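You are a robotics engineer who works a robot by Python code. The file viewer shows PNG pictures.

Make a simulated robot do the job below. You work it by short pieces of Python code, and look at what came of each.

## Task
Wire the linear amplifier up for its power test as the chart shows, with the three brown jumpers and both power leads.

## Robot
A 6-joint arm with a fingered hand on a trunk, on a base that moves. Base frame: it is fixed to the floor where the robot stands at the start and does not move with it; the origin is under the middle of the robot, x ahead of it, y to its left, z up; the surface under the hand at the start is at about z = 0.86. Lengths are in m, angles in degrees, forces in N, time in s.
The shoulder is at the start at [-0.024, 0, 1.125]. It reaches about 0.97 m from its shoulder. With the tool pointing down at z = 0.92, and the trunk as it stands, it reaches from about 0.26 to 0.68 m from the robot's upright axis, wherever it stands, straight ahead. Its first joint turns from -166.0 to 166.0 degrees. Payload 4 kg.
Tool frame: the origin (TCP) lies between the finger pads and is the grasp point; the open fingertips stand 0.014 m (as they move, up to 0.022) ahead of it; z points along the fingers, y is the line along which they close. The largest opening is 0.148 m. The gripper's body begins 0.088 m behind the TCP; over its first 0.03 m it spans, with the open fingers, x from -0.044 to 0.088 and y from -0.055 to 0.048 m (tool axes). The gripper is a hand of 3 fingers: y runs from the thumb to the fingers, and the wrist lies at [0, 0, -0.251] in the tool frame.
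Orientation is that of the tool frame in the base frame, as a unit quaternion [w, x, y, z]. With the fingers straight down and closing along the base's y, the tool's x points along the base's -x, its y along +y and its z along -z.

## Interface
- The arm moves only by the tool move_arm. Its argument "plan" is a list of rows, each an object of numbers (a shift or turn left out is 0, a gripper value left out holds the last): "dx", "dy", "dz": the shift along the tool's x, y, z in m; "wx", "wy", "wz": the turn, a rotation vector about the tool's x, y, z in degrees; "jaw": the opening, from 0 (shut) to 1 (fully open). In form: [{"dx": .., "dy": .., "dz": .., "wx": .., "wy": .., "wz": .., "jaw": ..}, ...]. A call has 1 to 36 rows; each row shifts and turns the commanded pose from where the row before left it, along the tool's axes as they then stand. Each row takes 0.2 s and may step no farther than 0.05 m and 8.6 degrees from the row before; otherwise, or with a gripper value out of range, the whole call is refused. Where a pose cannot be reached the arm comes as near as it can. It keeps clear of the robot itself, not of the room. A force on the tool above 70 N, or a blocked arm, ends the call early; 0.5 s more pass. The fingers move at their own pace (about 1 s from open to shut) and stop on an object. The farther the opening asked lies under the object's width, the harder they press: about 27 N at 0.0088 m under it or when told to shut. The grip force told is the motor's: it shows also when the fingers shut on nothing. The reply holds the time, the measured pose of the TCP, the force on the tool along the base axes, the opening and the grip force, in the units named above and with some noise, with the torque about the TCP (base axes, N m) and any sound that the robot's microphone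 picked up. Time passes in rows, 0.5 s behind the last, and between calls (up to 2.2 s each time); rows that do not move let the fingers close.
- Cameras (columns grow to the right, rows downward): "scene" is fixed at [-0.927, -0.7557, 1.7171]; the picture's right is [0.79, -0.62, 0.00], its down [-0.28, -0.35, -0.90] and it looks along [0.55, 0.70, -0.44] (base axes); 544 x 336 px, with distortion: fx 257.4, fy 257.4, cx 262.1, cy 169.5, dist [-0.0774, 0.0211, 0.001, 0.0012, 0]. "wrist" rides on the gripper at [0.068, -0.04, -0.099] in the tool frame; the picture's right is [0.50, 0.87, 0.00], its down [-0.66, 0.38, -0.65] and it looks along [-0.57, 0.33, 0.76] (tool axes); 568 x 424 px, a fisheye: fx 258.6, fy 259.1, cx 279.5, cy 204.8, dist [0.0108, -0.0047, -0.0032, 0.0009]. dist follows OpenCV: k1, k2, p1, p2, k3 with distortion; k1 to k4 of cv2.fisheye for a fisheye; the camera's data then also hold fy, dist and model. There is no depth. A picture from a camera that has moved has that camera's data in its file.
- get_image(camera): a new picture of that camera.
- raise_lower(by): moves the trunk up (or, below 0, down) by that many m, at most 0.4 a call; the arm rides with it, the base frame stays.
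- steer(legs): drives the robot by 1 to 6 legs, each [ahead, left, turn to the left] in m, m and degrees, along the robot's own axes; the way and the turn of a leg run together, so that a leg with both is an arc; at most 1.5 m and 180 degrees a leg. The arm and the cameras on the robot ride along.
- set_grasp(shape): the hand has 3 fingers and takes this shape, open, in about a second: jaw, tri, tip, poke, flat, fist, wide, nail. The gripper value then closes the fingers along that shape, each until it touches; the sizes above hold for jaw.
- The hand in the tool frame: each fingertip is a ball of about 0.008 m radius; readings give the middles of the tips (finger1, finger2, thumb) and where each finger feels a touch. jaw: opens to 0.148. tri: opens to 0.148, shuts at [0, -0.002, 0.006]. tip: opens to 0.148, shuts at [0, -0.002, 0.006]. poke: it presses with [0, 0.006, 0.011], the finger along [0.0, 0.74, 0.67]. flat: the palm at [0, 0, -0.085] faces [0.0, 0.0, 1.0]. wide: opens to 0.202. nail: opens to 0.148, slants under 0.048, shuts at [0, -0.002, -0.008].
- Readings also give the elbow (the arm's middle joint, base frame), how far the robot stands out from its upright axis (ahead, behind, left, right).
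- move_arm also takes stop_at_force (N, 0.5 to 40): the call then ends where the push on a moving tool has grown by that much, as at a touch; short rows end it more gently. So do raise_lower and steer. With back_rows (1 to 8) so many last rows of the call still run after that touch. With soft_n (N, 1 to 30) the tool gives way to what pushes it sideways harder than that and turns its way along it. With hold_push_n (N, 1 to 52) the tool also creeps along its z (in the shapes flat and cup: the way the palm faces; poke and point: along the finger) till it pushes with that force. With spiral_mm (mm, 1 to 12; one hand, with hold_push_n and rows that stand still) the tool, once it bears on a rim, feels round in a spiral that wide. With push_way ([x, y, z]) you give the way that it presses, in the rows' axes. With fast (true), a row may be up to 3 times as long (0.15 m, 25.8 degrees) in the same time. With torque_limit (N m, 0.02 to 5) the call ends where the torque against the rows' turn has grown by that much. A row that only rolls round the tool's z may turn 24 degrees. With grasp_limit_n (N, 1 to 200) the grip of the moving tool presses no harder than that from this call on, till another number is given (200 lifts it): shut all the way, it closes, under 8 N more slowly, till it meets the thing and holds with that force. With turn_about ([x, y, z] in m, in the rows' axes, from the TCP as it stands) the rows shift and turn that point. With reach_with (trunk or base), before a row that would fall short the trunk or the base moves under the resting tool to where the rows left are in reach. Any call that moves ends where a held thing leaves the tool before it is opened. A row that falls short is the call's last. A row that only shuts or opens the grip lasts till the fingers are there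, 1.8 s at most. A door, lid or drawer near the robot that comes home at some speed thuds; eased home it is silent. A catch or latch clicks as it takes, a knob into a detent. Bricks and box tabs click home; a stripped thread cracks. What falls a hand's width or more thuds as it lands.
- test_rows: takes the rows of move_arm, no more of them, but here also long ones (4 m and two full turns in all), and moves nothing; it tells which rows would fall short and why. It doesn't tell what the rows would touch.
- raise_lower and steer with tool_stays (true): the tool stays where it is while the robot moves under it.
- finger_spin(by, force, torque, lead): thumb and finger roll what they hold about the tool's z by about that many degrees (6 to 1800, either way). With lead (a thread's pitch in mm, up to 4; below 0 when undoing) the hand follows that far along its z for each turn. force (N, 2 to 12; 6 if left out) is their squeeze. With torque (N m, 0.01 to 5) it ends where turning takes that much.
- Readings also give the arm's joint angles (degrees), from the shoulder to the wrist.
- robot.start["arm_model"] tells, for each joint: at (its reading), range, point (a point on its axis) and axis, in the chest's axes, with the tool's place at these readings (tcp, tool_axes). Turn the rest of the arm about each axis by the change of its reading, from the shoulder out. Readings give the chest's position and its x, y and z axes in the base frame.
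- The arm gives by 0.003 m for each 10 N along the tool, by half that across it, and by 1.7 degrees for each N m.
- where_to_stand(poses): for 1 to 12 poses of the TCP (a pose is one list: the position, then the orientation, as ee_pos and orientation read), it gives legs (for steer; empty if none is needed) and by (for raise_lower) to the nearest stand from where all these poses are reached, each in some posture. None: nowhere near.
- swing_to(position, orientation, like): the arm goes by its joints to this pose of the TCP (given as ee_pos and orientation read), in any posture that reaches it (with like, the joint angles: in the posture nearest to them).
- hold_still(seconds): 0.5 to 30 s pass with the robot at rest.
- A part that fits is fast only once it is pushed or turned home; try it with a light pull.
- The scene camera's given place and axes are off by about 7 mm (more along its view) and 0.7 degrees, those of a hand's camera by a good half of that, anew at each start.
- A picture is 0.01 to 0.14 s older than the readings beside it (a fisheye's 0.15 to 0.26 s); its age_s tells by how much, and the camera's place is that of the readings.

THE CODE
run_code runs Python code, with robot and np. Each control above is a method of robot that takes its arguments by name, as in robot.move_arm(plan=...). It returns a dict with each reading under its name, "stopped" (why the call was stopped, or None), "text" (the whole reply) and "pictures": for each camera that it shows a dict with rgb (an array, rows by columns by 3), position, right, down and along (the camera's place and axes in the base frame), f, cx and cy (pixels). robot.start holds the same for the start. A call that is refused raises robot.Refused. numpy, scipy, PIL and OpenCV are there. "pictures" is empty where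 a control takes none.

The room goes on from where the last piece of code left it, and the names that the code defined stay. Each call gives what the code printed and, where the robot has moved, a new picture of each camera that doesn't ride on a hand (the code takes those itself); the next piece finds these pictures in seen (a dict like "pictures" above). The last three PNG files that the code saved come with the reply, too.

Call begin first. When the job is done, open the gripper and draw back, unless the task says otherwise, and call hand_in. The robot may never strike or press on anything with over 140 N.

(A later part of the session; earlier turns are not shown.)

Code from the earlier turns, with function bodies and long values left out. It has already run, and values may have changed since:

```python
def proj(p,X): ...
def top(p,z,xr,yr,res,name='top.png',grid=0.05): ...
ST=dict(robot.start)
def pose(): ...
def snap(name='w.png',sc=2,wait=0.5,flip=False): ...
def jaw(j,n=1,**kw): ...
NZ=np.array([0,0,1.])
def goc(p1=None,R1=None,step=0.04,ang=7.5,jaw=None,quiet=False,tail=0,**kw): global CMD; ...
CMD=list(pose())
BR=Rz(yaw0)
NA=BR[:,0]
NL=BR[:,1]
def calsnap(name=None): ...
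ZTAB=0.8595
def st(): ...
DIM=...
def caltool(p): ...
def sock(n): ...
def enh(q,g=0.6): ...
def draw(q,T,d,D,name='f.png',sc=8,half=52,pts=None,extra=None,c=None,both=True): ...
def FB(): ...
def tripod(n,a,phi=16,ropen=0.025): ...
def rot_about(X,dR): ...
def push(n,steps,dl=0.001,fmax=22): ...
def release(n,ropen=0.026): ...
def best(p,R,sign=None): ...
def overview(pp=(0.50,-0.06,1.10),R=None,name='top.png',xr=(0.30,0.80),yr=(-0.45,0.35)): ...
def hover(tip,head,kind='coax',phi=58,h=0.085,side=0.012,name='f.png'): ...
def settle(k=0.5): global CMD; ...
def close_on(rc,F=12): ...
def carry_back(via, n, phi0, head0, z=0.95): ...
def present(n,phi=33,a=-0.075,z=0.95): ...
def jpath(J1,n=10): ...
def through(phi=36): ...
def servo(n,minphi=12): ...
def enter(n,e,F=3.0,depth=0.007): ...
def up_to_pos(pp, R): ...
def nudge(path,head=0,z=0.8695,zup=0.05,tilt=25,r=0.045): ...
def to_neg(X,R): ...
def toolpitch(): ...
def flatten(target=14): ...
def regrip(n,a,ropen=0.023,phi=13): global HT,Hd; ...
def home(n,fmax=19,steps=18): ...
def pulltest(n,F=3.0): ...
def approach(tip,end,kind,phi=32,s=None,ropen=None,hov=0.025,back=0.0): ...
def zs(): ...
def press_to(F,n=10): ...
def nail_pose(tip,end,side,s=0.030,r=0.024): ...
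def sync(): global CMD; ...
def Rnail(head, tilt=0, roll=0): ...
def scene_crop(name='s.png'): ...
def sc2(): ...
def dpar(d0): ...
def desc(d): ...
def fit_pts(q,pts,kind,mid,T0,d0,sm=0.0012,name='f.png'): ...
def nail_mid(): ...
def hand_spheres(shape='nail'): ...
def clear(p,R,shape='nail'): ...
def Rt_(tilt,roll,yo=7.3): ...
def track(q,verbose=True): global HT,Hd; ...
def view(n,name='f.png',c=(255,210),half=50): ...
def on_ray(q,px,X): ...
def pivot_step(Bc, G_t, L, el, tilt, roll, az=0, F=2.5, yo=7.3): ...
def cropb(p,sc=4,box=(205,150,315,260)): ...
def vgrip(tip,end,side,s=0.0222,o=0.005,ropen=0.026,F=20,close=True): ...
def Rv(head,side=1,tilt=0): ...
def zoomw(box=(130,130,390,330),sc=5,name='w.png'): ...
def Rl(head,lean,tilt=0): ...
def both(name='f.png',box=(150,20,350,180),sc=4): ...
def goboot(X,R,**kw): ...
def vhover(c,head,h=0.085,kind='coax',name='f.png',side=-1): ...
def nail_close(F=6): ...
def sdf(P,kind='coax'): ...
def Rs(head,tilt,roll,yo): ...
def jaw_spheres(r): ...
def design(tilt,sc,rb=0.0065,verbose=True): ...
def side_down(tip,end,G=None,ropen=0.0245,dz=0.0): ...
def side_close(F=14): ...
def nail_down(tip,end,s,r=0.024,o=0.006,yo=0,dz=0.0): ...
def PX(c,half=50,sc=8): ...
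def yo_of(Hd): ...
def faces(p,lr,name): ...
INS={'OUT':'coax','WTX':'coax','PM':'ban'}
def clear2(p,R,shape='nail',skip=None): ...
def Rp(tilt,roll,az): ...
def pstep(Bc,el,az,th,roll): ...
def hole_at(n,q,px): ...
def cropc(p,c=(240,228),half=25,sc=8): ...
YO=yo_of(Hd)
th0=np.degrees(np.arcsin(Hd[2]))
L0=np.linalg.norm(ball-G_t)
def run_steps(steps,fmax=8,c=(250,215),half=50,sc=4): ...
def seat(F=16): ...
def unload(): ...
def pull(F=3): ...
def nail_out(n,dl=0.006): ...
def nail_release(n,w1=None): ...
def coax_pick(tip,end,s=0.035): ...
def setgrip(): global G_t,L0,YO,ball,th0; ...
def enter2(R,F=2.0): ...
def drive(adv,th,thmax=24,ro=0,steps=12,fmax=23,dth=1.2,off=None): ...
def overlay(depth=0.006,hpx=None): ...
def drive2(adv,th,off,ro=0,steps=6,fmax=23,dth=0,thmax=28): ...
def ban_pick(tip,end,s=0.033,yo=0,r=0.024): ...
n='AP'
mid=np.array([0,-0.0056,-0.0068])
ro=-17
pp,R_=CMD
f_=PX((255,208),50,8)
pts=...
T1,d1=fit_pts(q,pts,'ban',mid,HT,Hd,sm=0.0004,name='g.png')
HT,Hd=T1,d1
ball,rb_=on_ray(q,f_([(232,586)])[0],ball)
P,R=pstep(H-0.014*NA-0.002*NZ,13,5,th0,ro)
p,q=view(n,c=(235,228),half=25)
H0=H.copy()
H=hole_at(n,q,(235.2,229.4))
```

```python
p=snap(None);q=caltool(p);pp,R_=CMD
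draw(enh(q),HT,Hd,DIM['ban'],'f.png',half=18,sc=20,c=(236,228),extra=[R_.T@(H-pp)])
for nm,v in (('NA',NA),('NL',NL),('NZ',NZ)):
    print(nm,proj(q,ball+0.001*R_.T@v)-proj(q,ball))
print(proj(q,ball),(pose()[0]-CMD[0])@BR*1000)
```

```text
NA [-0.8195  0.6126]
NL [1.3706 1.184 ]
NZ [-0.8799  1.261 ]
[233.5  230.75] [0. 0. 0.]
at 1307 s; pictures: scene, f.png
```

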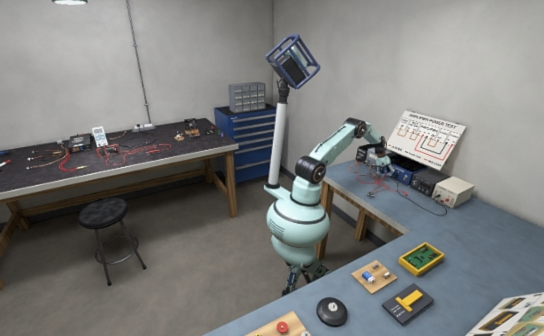

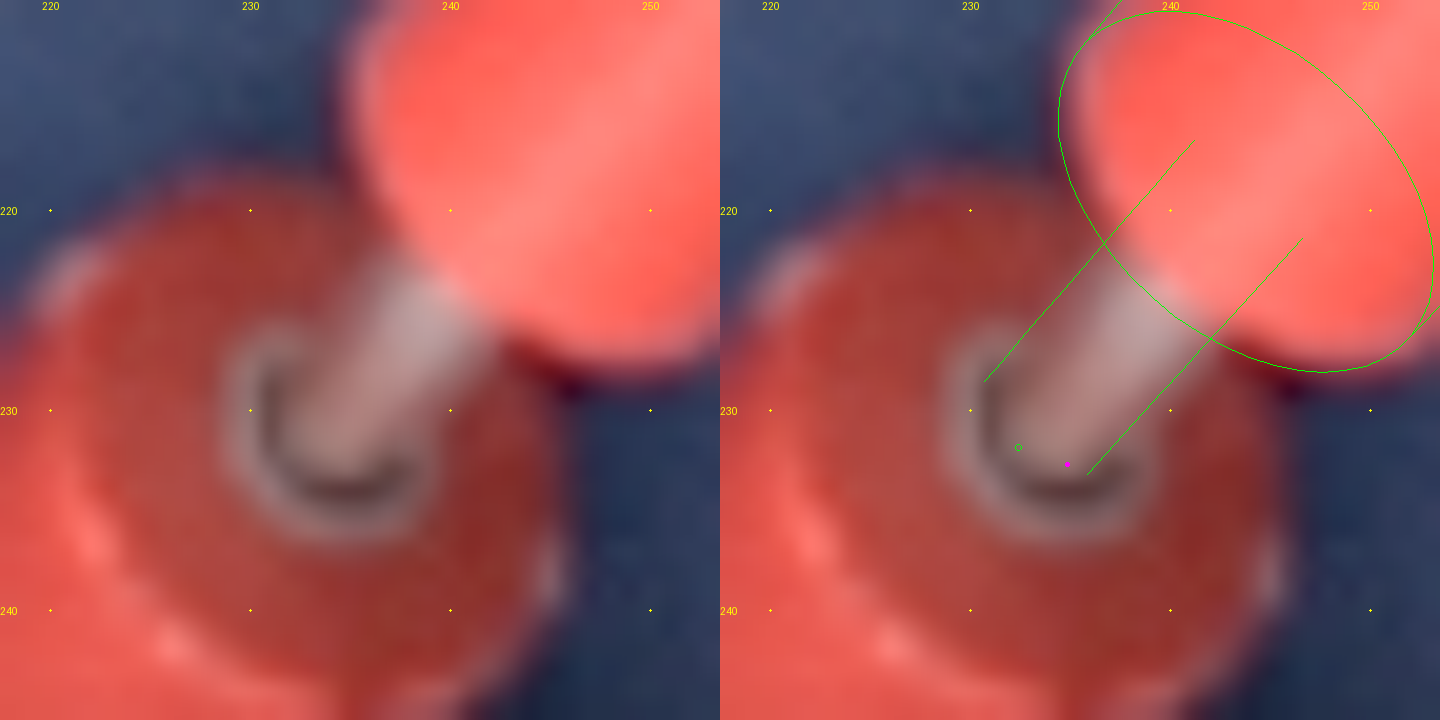

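```python
Hc=CMD[0]+CMD[1]@ball
H=Hc+0.0005*NZ+((H-Hc)@NA)*NA
run_steps([(12,4.5,1.5,ro,.0007),(11,4,3,ro,.0015),(8.5,3,7.5,ro,.0026),(6,2,12,ro,.0036)],c=(245,220),half=35,sc=6)
```

```text
(12, 4.5, 2, 0.0007) [-3.2 -0.8 -0.9] gf 9.9 w 0.0087 [] {'panel': 4.8, 'table': 16.8, 'OUT': 6.8, 'AM': 5.2}
(11, 4, 3, 0.0015) [-4.1 -0.9 -1.4] gf 10.5 w 0.0087 [] {'panel': 4.3, 'table': 17.2, 'OUT': 7.3, 'AM': 5.5}
(8.5, 3, 8, 0.0026) [-5.2 -0.2 -1.6] gf 10.1 w 0.0087 [] {'panel': 4.7, 'table': 17.8, 'OUT': 7.9, 'AM': 6.5}
(6, 2, 12, 0.0036) [-5.  -1.3 -2.1] gf 9.9 w 0.0086 [] {'panel': 5.0, 'table': 18.5, 'OUT': 8.9, 'AM': 7.6}
at 1312 s; pictures: scene, f.png
```

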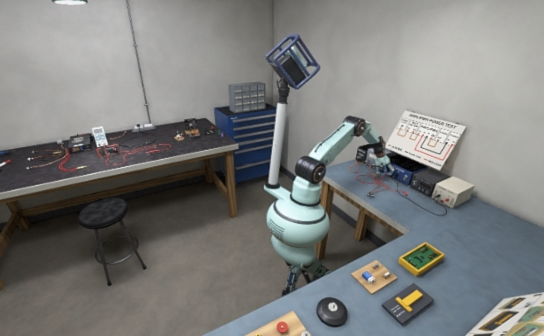

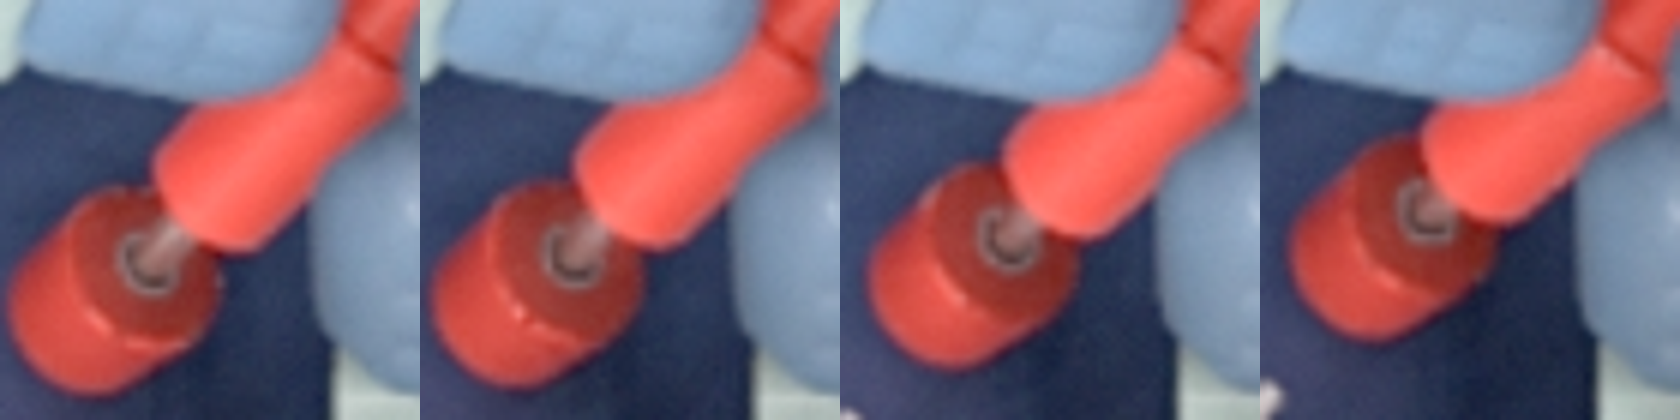

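```python
run_steps([(3.5,1,16.5,ro,.004),(1.5,.5,20.5,ro,.0044),(0,0,24,ro,.005)],c=(245,215),half=35,sc=6)
q=overlay(0.004)
```

```text
(3.5, 1, 16, 0.004) [-4.2 -1.2 -2. ] gf 10.1 w 0.0086 [] {'panel': 5.9, 'table': 19.2, 'OUT': 10.0, 'AM': 8.9}
(1.5, 0.5, 20, 0.0044) [-3.6 -1.3 -1.7] gf 10.2 w 0.0086 [] {'panel': 7.1, 'table': 19.6, 'OUT': 10.7, 'AM': 9.8}
(0, 0, 24, 0.005) [-4.4 -1.  -2.6] gf 10.1 w 0.0085 [] {'panel': 7.9, 'table': 19.7, 'OUT': 11.3, 'AM': 10.5}
w 0.0085 gf 10.1 r,z [ 6.1  9.6 16.6] [-9.1 -9.6 -8.3] F [-3.92, -0.44, -2.58] touch [[0.0027, 0.0006, -0.006], [-0.0043, 0.0019, -0.0048], [-0.0015, -0.0108, -0.0063]] pos [0.6831, -0.0808, 0.8933]
at 1317 s; pictures: scene, f.png
```

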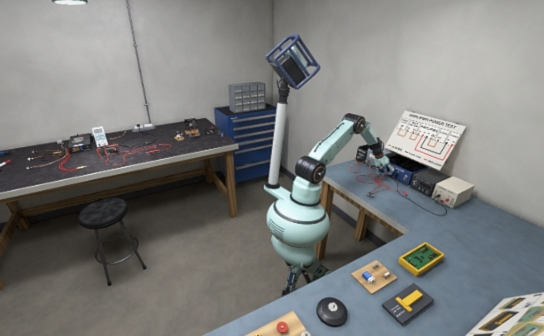

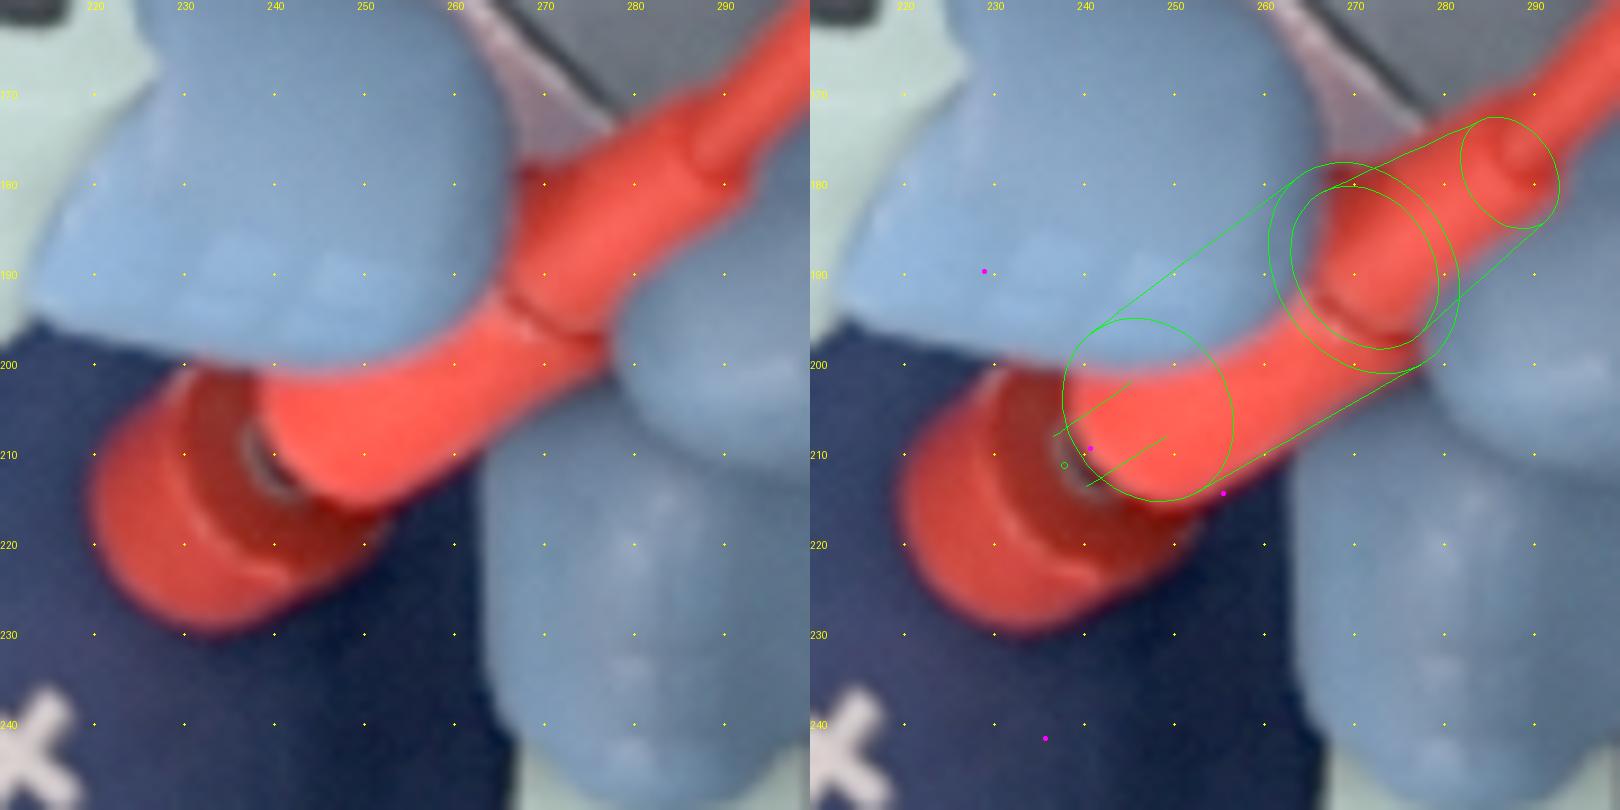

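```python
adv,th,sn=drive2(0.005,24,np.zeros(3),ro,steps=2,dth=1.5,thmax=31,fmax=9)
jaw(0.0,1,grasp_limit_n=16);st()
adv,th,sn=drive2(adv,th,np.zeros(3),ro,steps=5,dth=1.0,thmax=31,fmax=16)
```

```text
0.006 25.5 [-4.8 -0.5 -2.3] gf 9.4 w 0.0085 [] {'panel': 9.1, 'table': 18.8, 'OUT': 10.1, 'AM': 10.5}
0.007 27.0 [-4.7 -0.7 -2.9] gf 10.3 w 0.0084 [] {'panel': 9.8, 'table': 18.5, 'OUT': 10.5, 'AM': 10.5}
w 0.0077 gf 15.7 r,z [ 5.7 10.1 16.6] [-9.3 -9.  -8.3] F [-4.41, -0.49, -2.19] touch [[0.0012, 0.0005, -0.0057], [-0.0032, 0.0031, -0.0059], [-0.0017, -0.0111, -0.0052]] pos [0.6839, -0.0815, 0.8943]  
0.008 28.0 [-4.  -1.3 -1.1] gf 15.8 w 0.0076 [] {'panel': 9.9, 'table': 16.7, 'OUT': 10.5, 'AM': 8.7}
0.009 29.0 [-6.9 -1.8 -1.2] gf 15.7 w 0.0076 [] {'panel': 10.1, 'table': 16.1, 'OUT': 10.4, 'AM': 8.5}
0.01 30.0 [-7.9 -2.4 -1.6] gf 16.2 w 0.0078 [] {'panel': 10.4, 'table': 17.6, 'OUT': 11.1, 'AM': 10.1}
0.011 31 [-9.6 -2.6 -1.8] gf 16.0 w 0.0078 [] {'panel': 11.5, 'table': 17.4, 'OUT': 11.4, 'AM': 10.4}
w 0.0078 gf 16.0 r,z [ 5.7  9.3 16.6] [-9.3 -9.9 -8.3] F [-9.92, -0.89, -1.77] touch [None, None, [-0.0018, -0.0112, -0.0043]] pos [0.6873, -0.082, 0.8945]
at 1325 s; pictures: scene, f.png
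```

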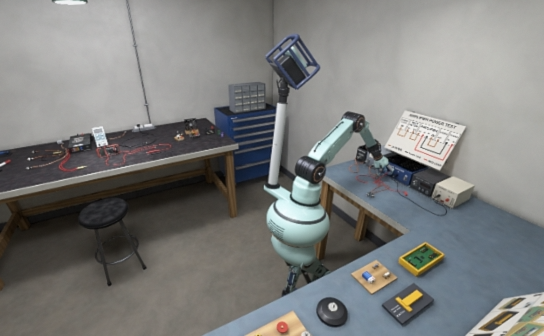

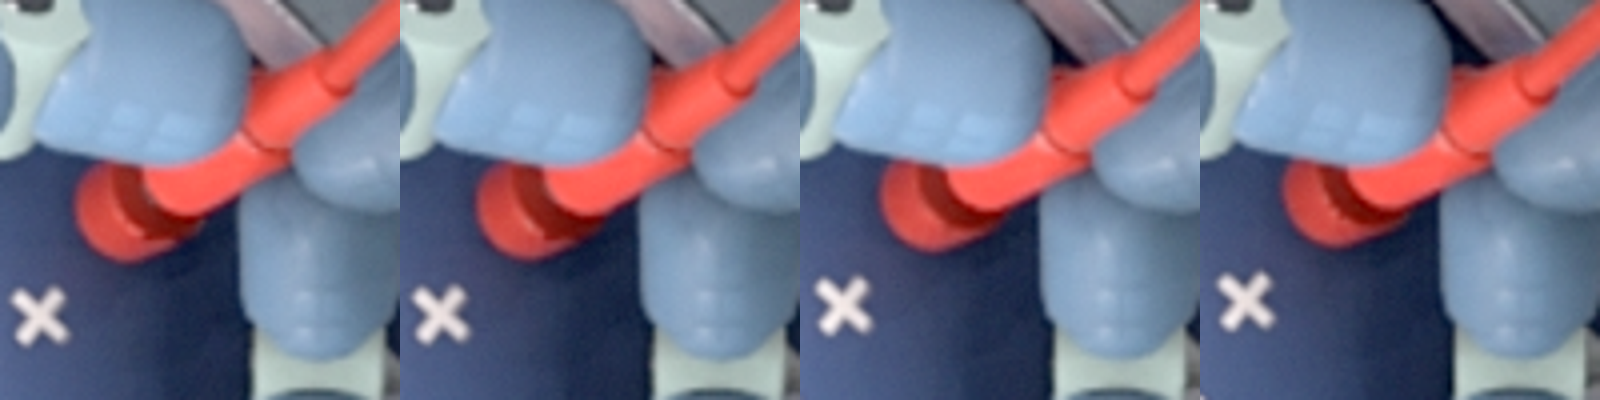

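```python
def held(): return ST['width']>0.003
adv,th,sn=drive2(adv,th,np.zeros(3),ro,steps=5,dth=0,thmax=31,fmax=17);st()
```

```text
0.012 31 [-8.1 -1.8 -1.9] gf 15.4 w 0.0078 [] {'panel': 9.6, 'table': 18.7, 'AM': 11.1}
0.013 31 [-8.3 -1.4 -1.8] gf 16.0 w 0.0078 ['heard: snap'] {'panel': 8.4, 'table': 16.8, 'OUT': 11.6, 'AM': 9.6}
0.014 31 [-8.6 -1.5 -1. ] gf 16.0 w 0.0078 [] {'panel': 6.7, 'table': 17.0, 'OUT': 11.4, 'AM': 10.1}
0.015 31 [-10.6  -1.3  -1.6] gf 15.8 w 0.0078 [] {'panel': 6.2, 'table': 17.0, 'OUT': 11.4, 'AM': 10.1}
0.016 31 [-11.9  -0.4  -0.1] gf 15.9 w 0.0079 [] {'panel': 7.7, 'table': 17.4, 'AM': 9.5}
w 0.0079 gf 15.9 r,z [ 6.3  9.2 16.6] [-9.2 -9.7 -8.3] F [-11.77, 1.75, -0.09] touch [None, [-0.002, 0.0038, -0.0055], [-0.0015, -0.0113, -0.0048]] pos [0.6911, -0.084, 0.8949]
at 1331 s; pictures: scene, f.png
```

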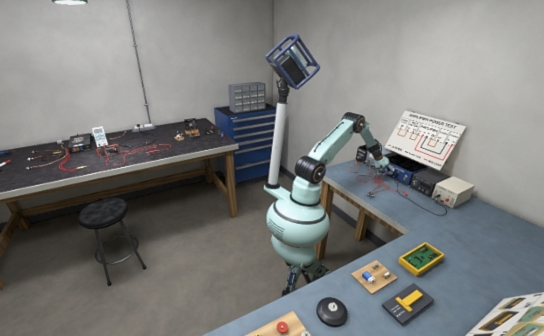

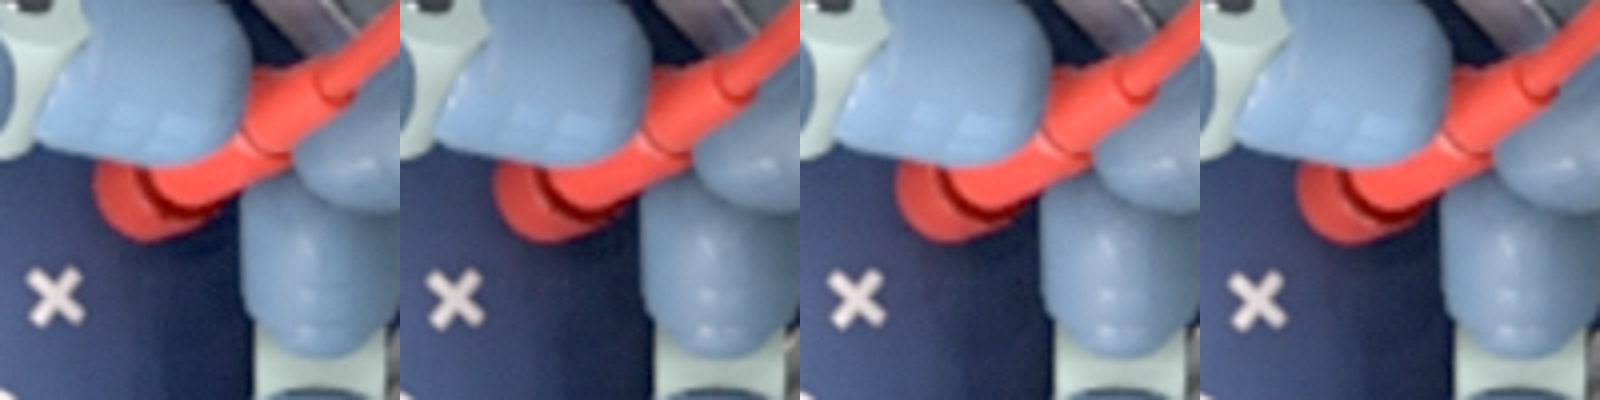

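```python
unload();pull(2.5);INS[n]='ban'
unload()
p=nail_release(n,w1=0.0155)
```

```text
unloaded [ 0.2 -0.5  0.4]
pull [4.  0.4 0.4] moved -0.9 []
unloaded [0.8 0.2 0.6]
loose [ 0.6 -0.6  0.9] {'panel': 2.7, 'table': 11.6, 'OUT': 10.9, 'AM': 9.9} [None, None, [0.0, -0.0084, -0.0056]]
[-0.1  0.5  0. ]
{'panel': 8.3, 'table': 7.3, 'OUT': 6.6, 'AM': 8.7} None
[ 0.7  0.6 -0.2] None
[-0.3 -0.2  0.1] None
at 1348 s; pictures: scene, w.png, f.png
```

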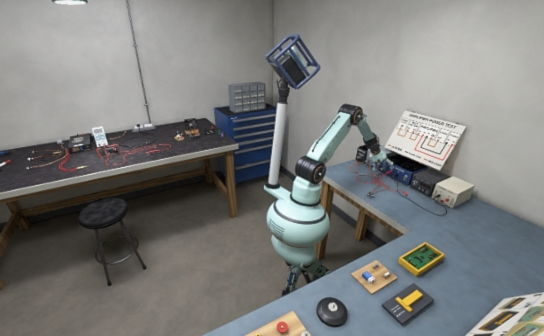

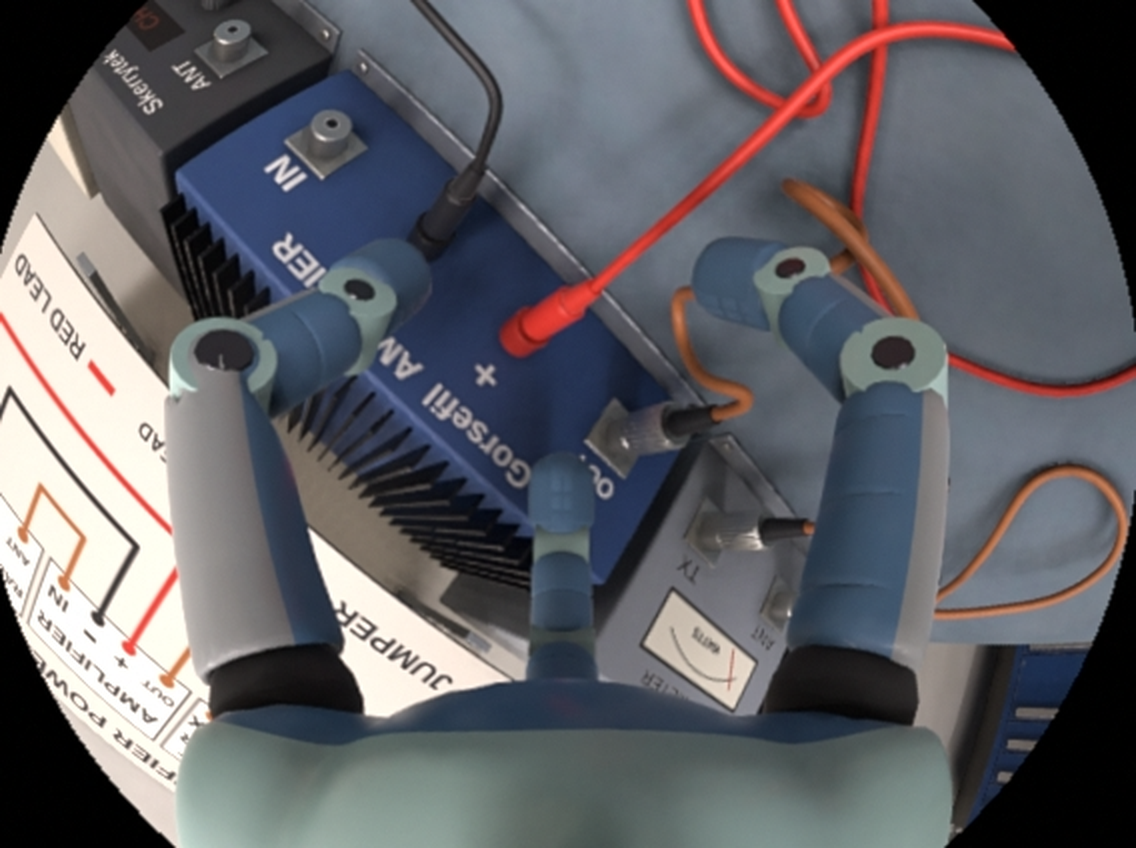

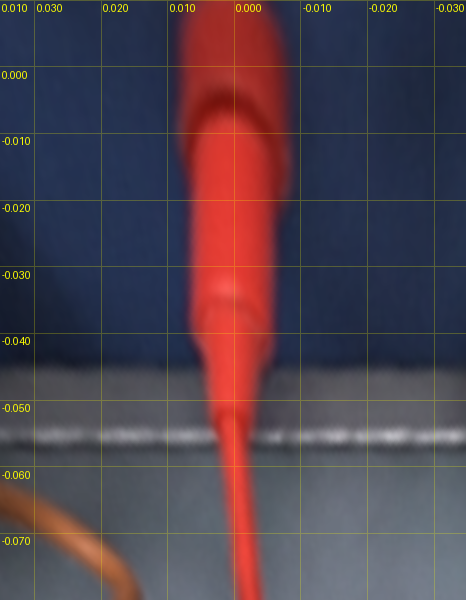

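```python
goc(CMD[0]-0.04*NA+[0,0,0.04],quiet=True,step=0.015)
goc(np.array([0.53,-0.2,1.03]),Rnail(-40),quiet=True,jaw=0.9)
p=calsnap('w.png')
top(p,ZTAB+0.003,(0.32,0.76),(-0.52,0.12),0.0005,'f.png',0.05);print(ST['joint angles'])
```

```text
[20.5, 30.8, 0.0, 77.8, 3.2, 64.2, -71.5]
at 1351 s; pictures: scene, w.png, f.png
```

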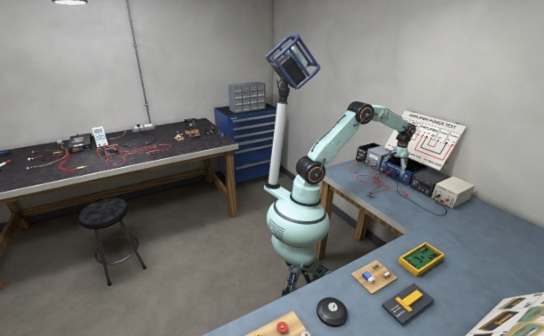

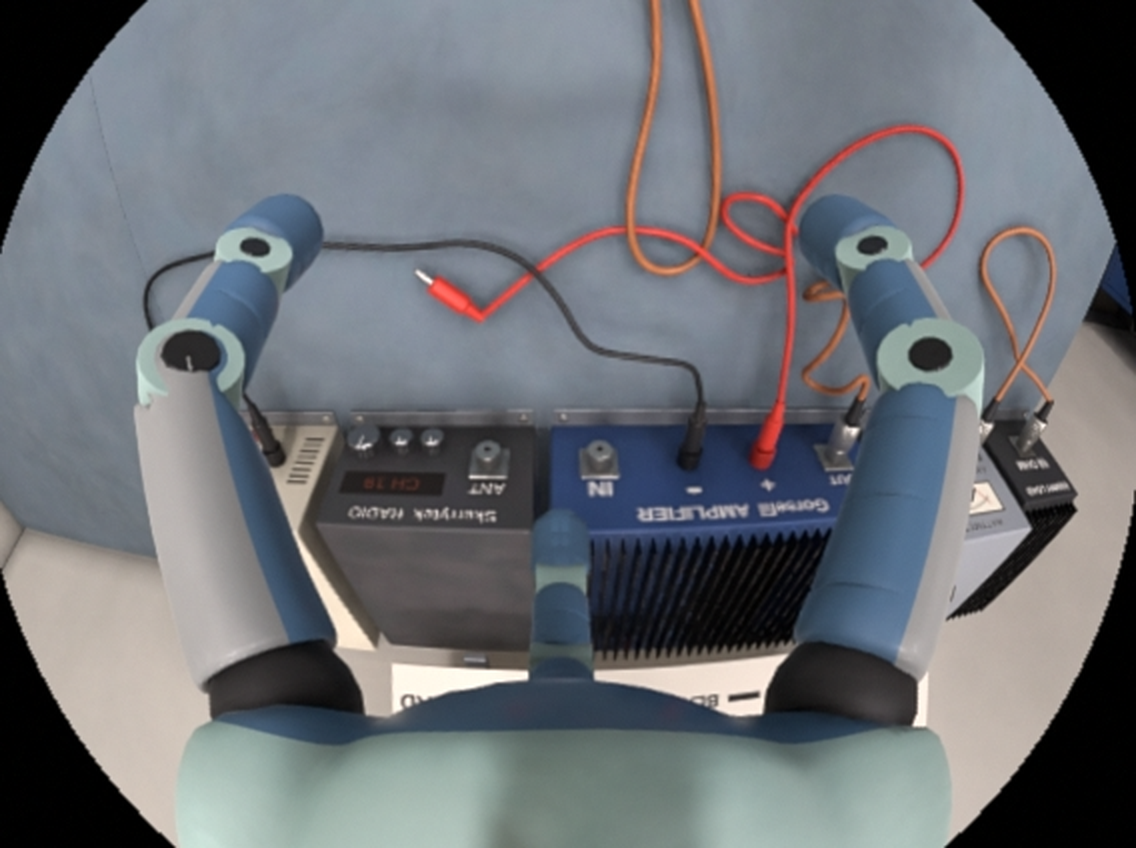

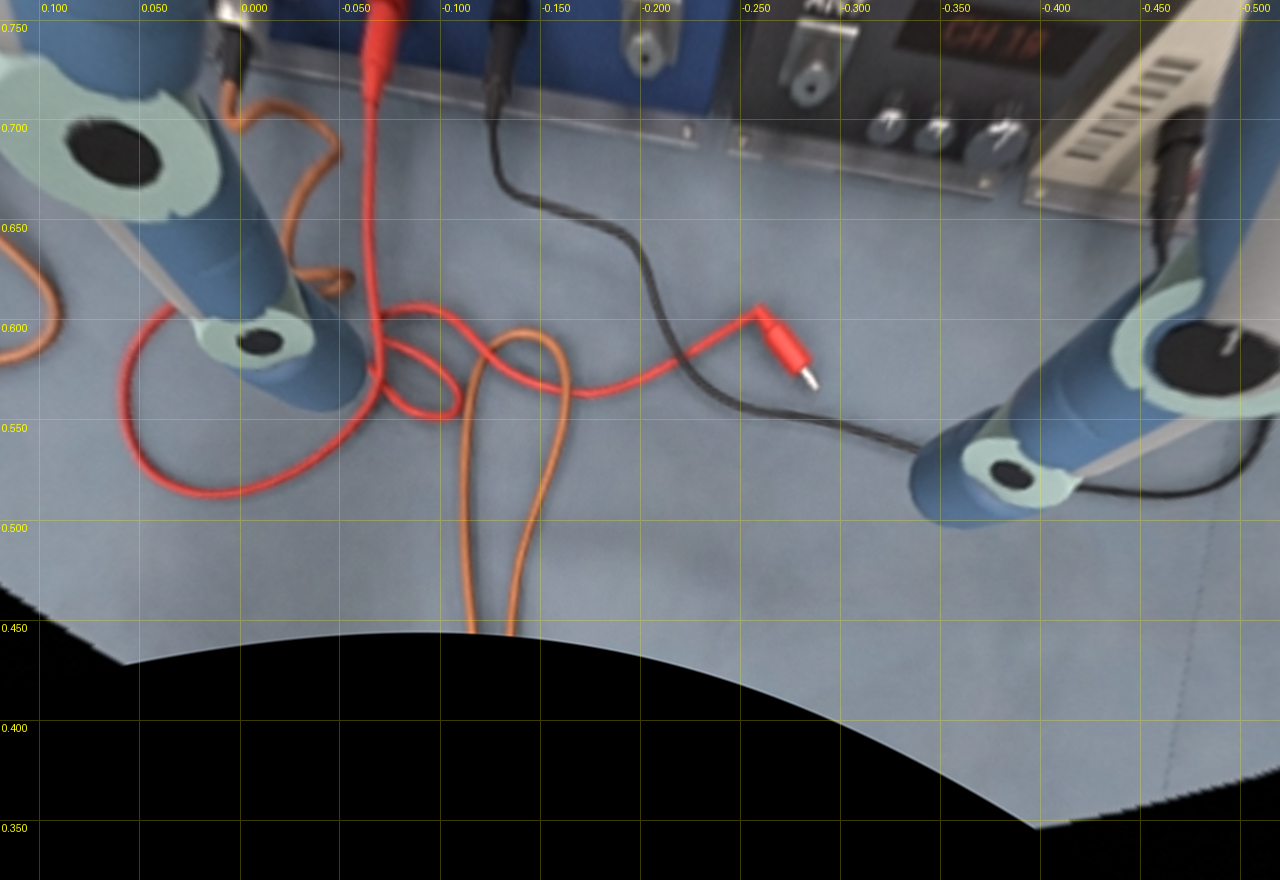

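```python
goc(np.array([0.57,-0.26,0.99]),Rnail(-100),quiet=True)
p=vhover((0.588,-0.27),-140,kind='ban');print(ST['joint angles'])
```

```text
[24.4, 50.5, 0.0, 55.3, 3.6, 67.4, 24.6]
at 1356 s; pictures: scene, w.png, f.png
```

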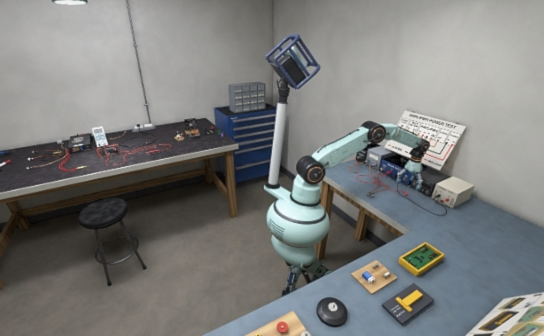

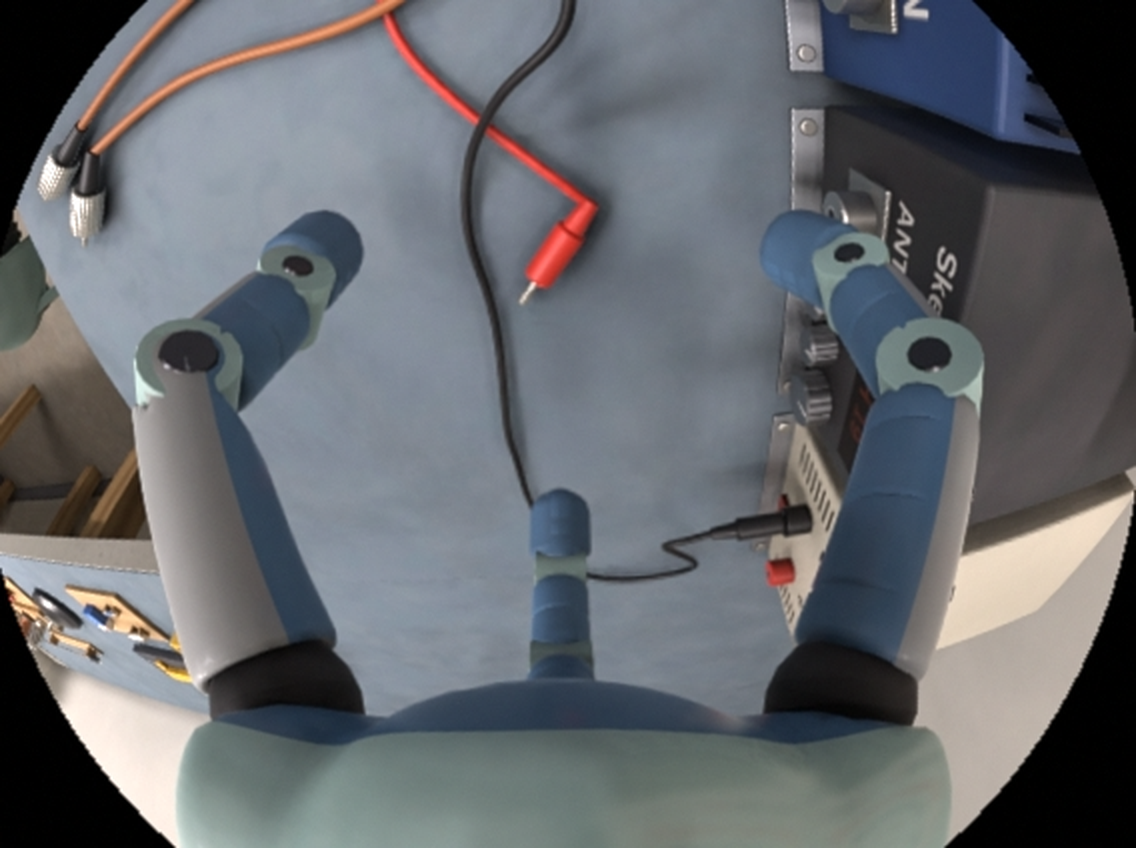

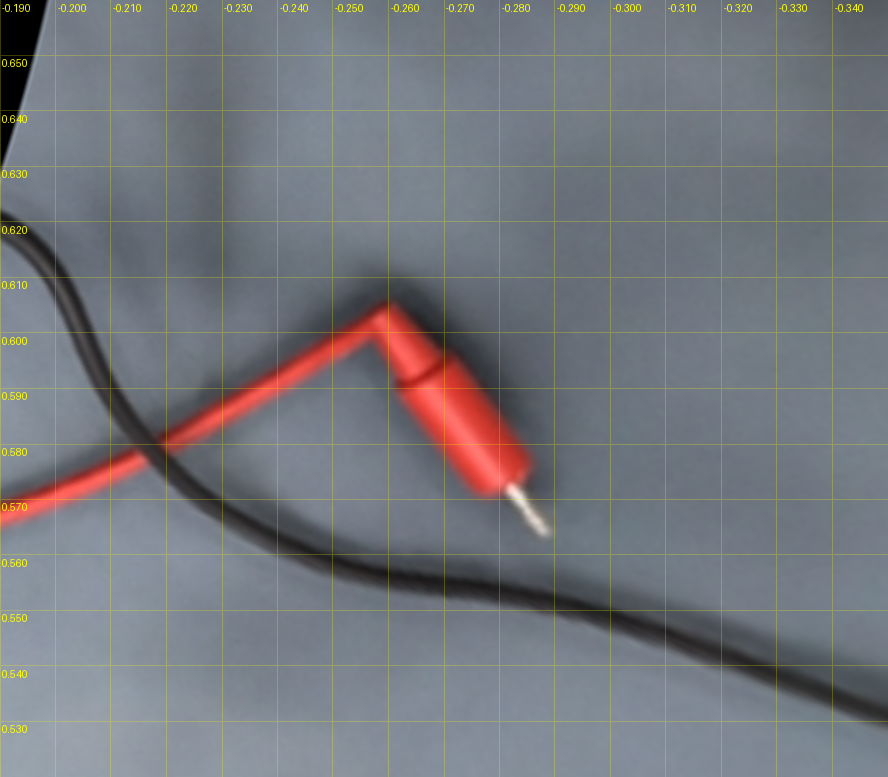

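```python
head=ban_pick((0.5637,-0.2885),(0.604,-0.2585),s=0.032,r=0.023)
```

```text
t 1364.8 pos [0.5943, -0.2732, 0.8605] F [0.4, 0.3, 1.1] w 0.0303 gf 0.1 J [24.1, 58.5, 0.0, 53.8, 3.7, 60.8, 27.5] stopped in row 27: the force on the tool changed by as much as was ask
   err mm [0. 0. 0.] deg [0. 0. 0.]
head -143.3 off mm [1.3 1.  1. ] tips z [0.8692 0.8684 0.8689]
w 0.0303 gf 0.1 r,z [23.4 23.6 22.9] [-8.7 -7.9 -8.4] F [0.4, 0.3, 1.1] touch [None, [-0.0163, 0.0086, 0.0001], None] pos [0.5943, -0.2732, 0.8605] stopped in row 27: the force on the tool changed by as much as was asked; the commanded pose now lies on the row's line, as far along as the tool got 
w 0.0143 gf 5.9 r,z [ 8.7 11.8 17.3] [ -9.3 -11.   -8.9] F [-0.01, 0.12, 2.31] touch [[0.0055, -0.0009, -0.0086], [-0.0101, 0.0002, -0.0096], [0.0, -0.0136, -0.0061]] pos [0.5933, -0.2734, 0.8573]  
w 0.0124 gf 6.2 r,z [ 8.7 11.3 17.3] [ -9.3 -10.1  -8.9] F [0.3, -0.3, -0.2] touch [[0.0055, -0.0008, -0.0078], [-0.0083, 0.0, -0.0077], [-0.0005, -0.0111, -0.0084]] pos [0.5938, -0.2732, 0.8736]
at 1370 s; pictures: scene, f.png
```

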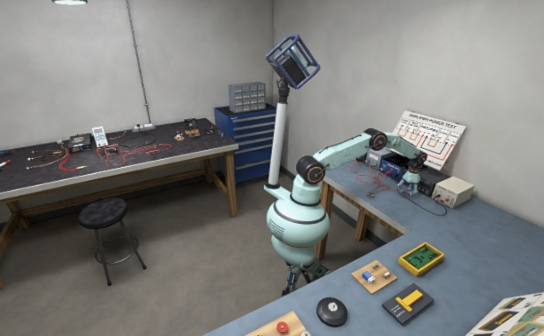

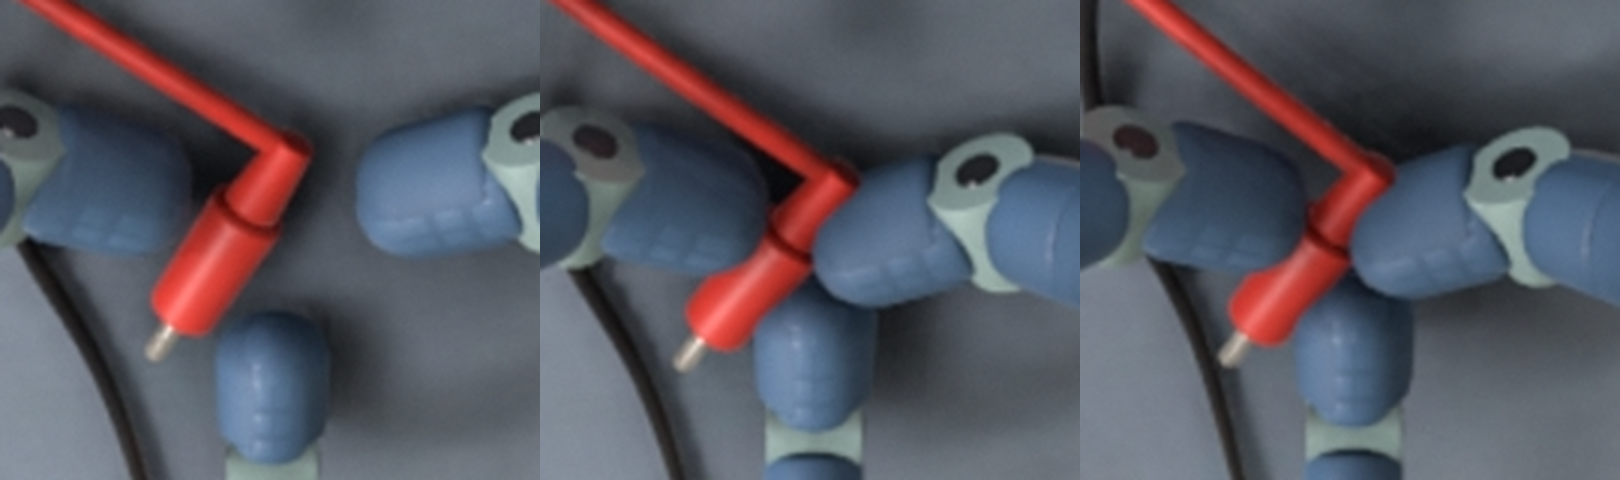

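```python
jaw(0.0,1,grasp_limit_n=9);st()
goc(np.array([0.59,-0.285,0.885]),Rnail(-100),quiet=True,step=0.008,ang=4,tail=1);st()
goc(np.array([0.58,-0.34,0.888]),Rnail(-85),quiet=True,step=0.008,ang=4,tail=1);st()
a=snap(None)
goc(np.array([0.565,-0.41,0.895]),Rnail(-85),quiet=True,step=0.008,ang=4,tail=1);st()
p=calsnap('w.png');print(ST['joint angles'])
```

```text
w 0.0122 gf 9.3 r,z [ 8.1 11.3 16.9] [ -9.4 -10.   -8.9] F [-0.02, -0.17, -0.34] touch [[0.0056, -0.0014, -0.0077], [-0.0079, -0.0013, -0.0068], [0.0, -0.0103, -0.008]] pos [0.5939, -0.2732, 0.8737]  
w 0.0118 gf 9.1 r,z [ 8.1 11.3 16.9] [ -9.4 -10.   -8.9] F [-0.4, -0.2, -1.2] touch [[0.0044, -0.0014, -0.008], [-0.0088, 0.0005, -0.0075], [0.0004, -0.0114, -0.0082]] pos [0.5911, -0.2861, 0.8863]  
w 0.0119 gf 9.1 r,z [ 7.4 10.7 16.9] [-9.1 -9.5 -8.9] F [0.6, -0.4, -0.1] touch [[0.0043, -0.0015, -0.0085], [-0.0092, -0.001, -0.0075], [0.0005, -0.0111, -0.0078]] pos [0.5802, -0.3413, 0.8895]  
w 0.0109 gf 9.0 r,z [ 7.1 10.7 16. ] [-9.9 -9.9 -9.1] F [0.0, 0.1, -0.6] touch [[0.0027, 0.0006, -0.0094], [-0.0054, 0.0007, -0.0077], [-0.0007, -0.0101, -0.0075]] pos [0.5655, -0.4103, 0.896]  
[35.2, 68.6, 0.0, 28.0, 4.4, 76.7, -40.6]
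at 1378 s; pictures: scene, w.png
```

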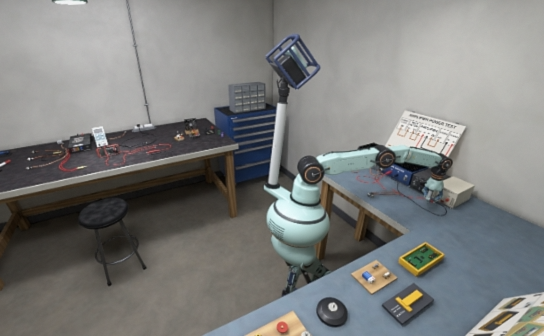

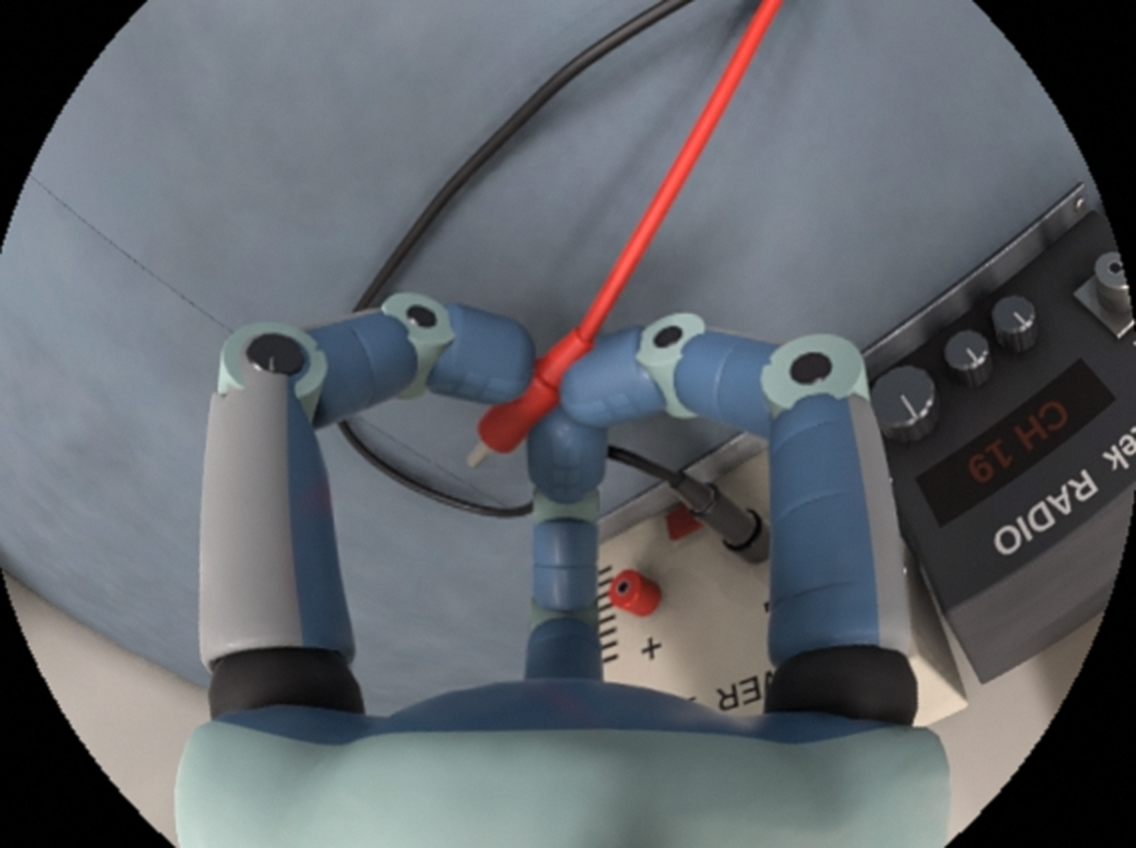

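```python
n='PP';H=sock(n);print(H)
p=snap(None);q=caltool(p)
draw(enh(q),HT,Hd,DIM['ban'],'f.png',half=50,sc=8,c=(255,208))
```

```text
[ 0.6412 -0.4784  0.9018]
at 1379 s; pictures: scene, f.png
```

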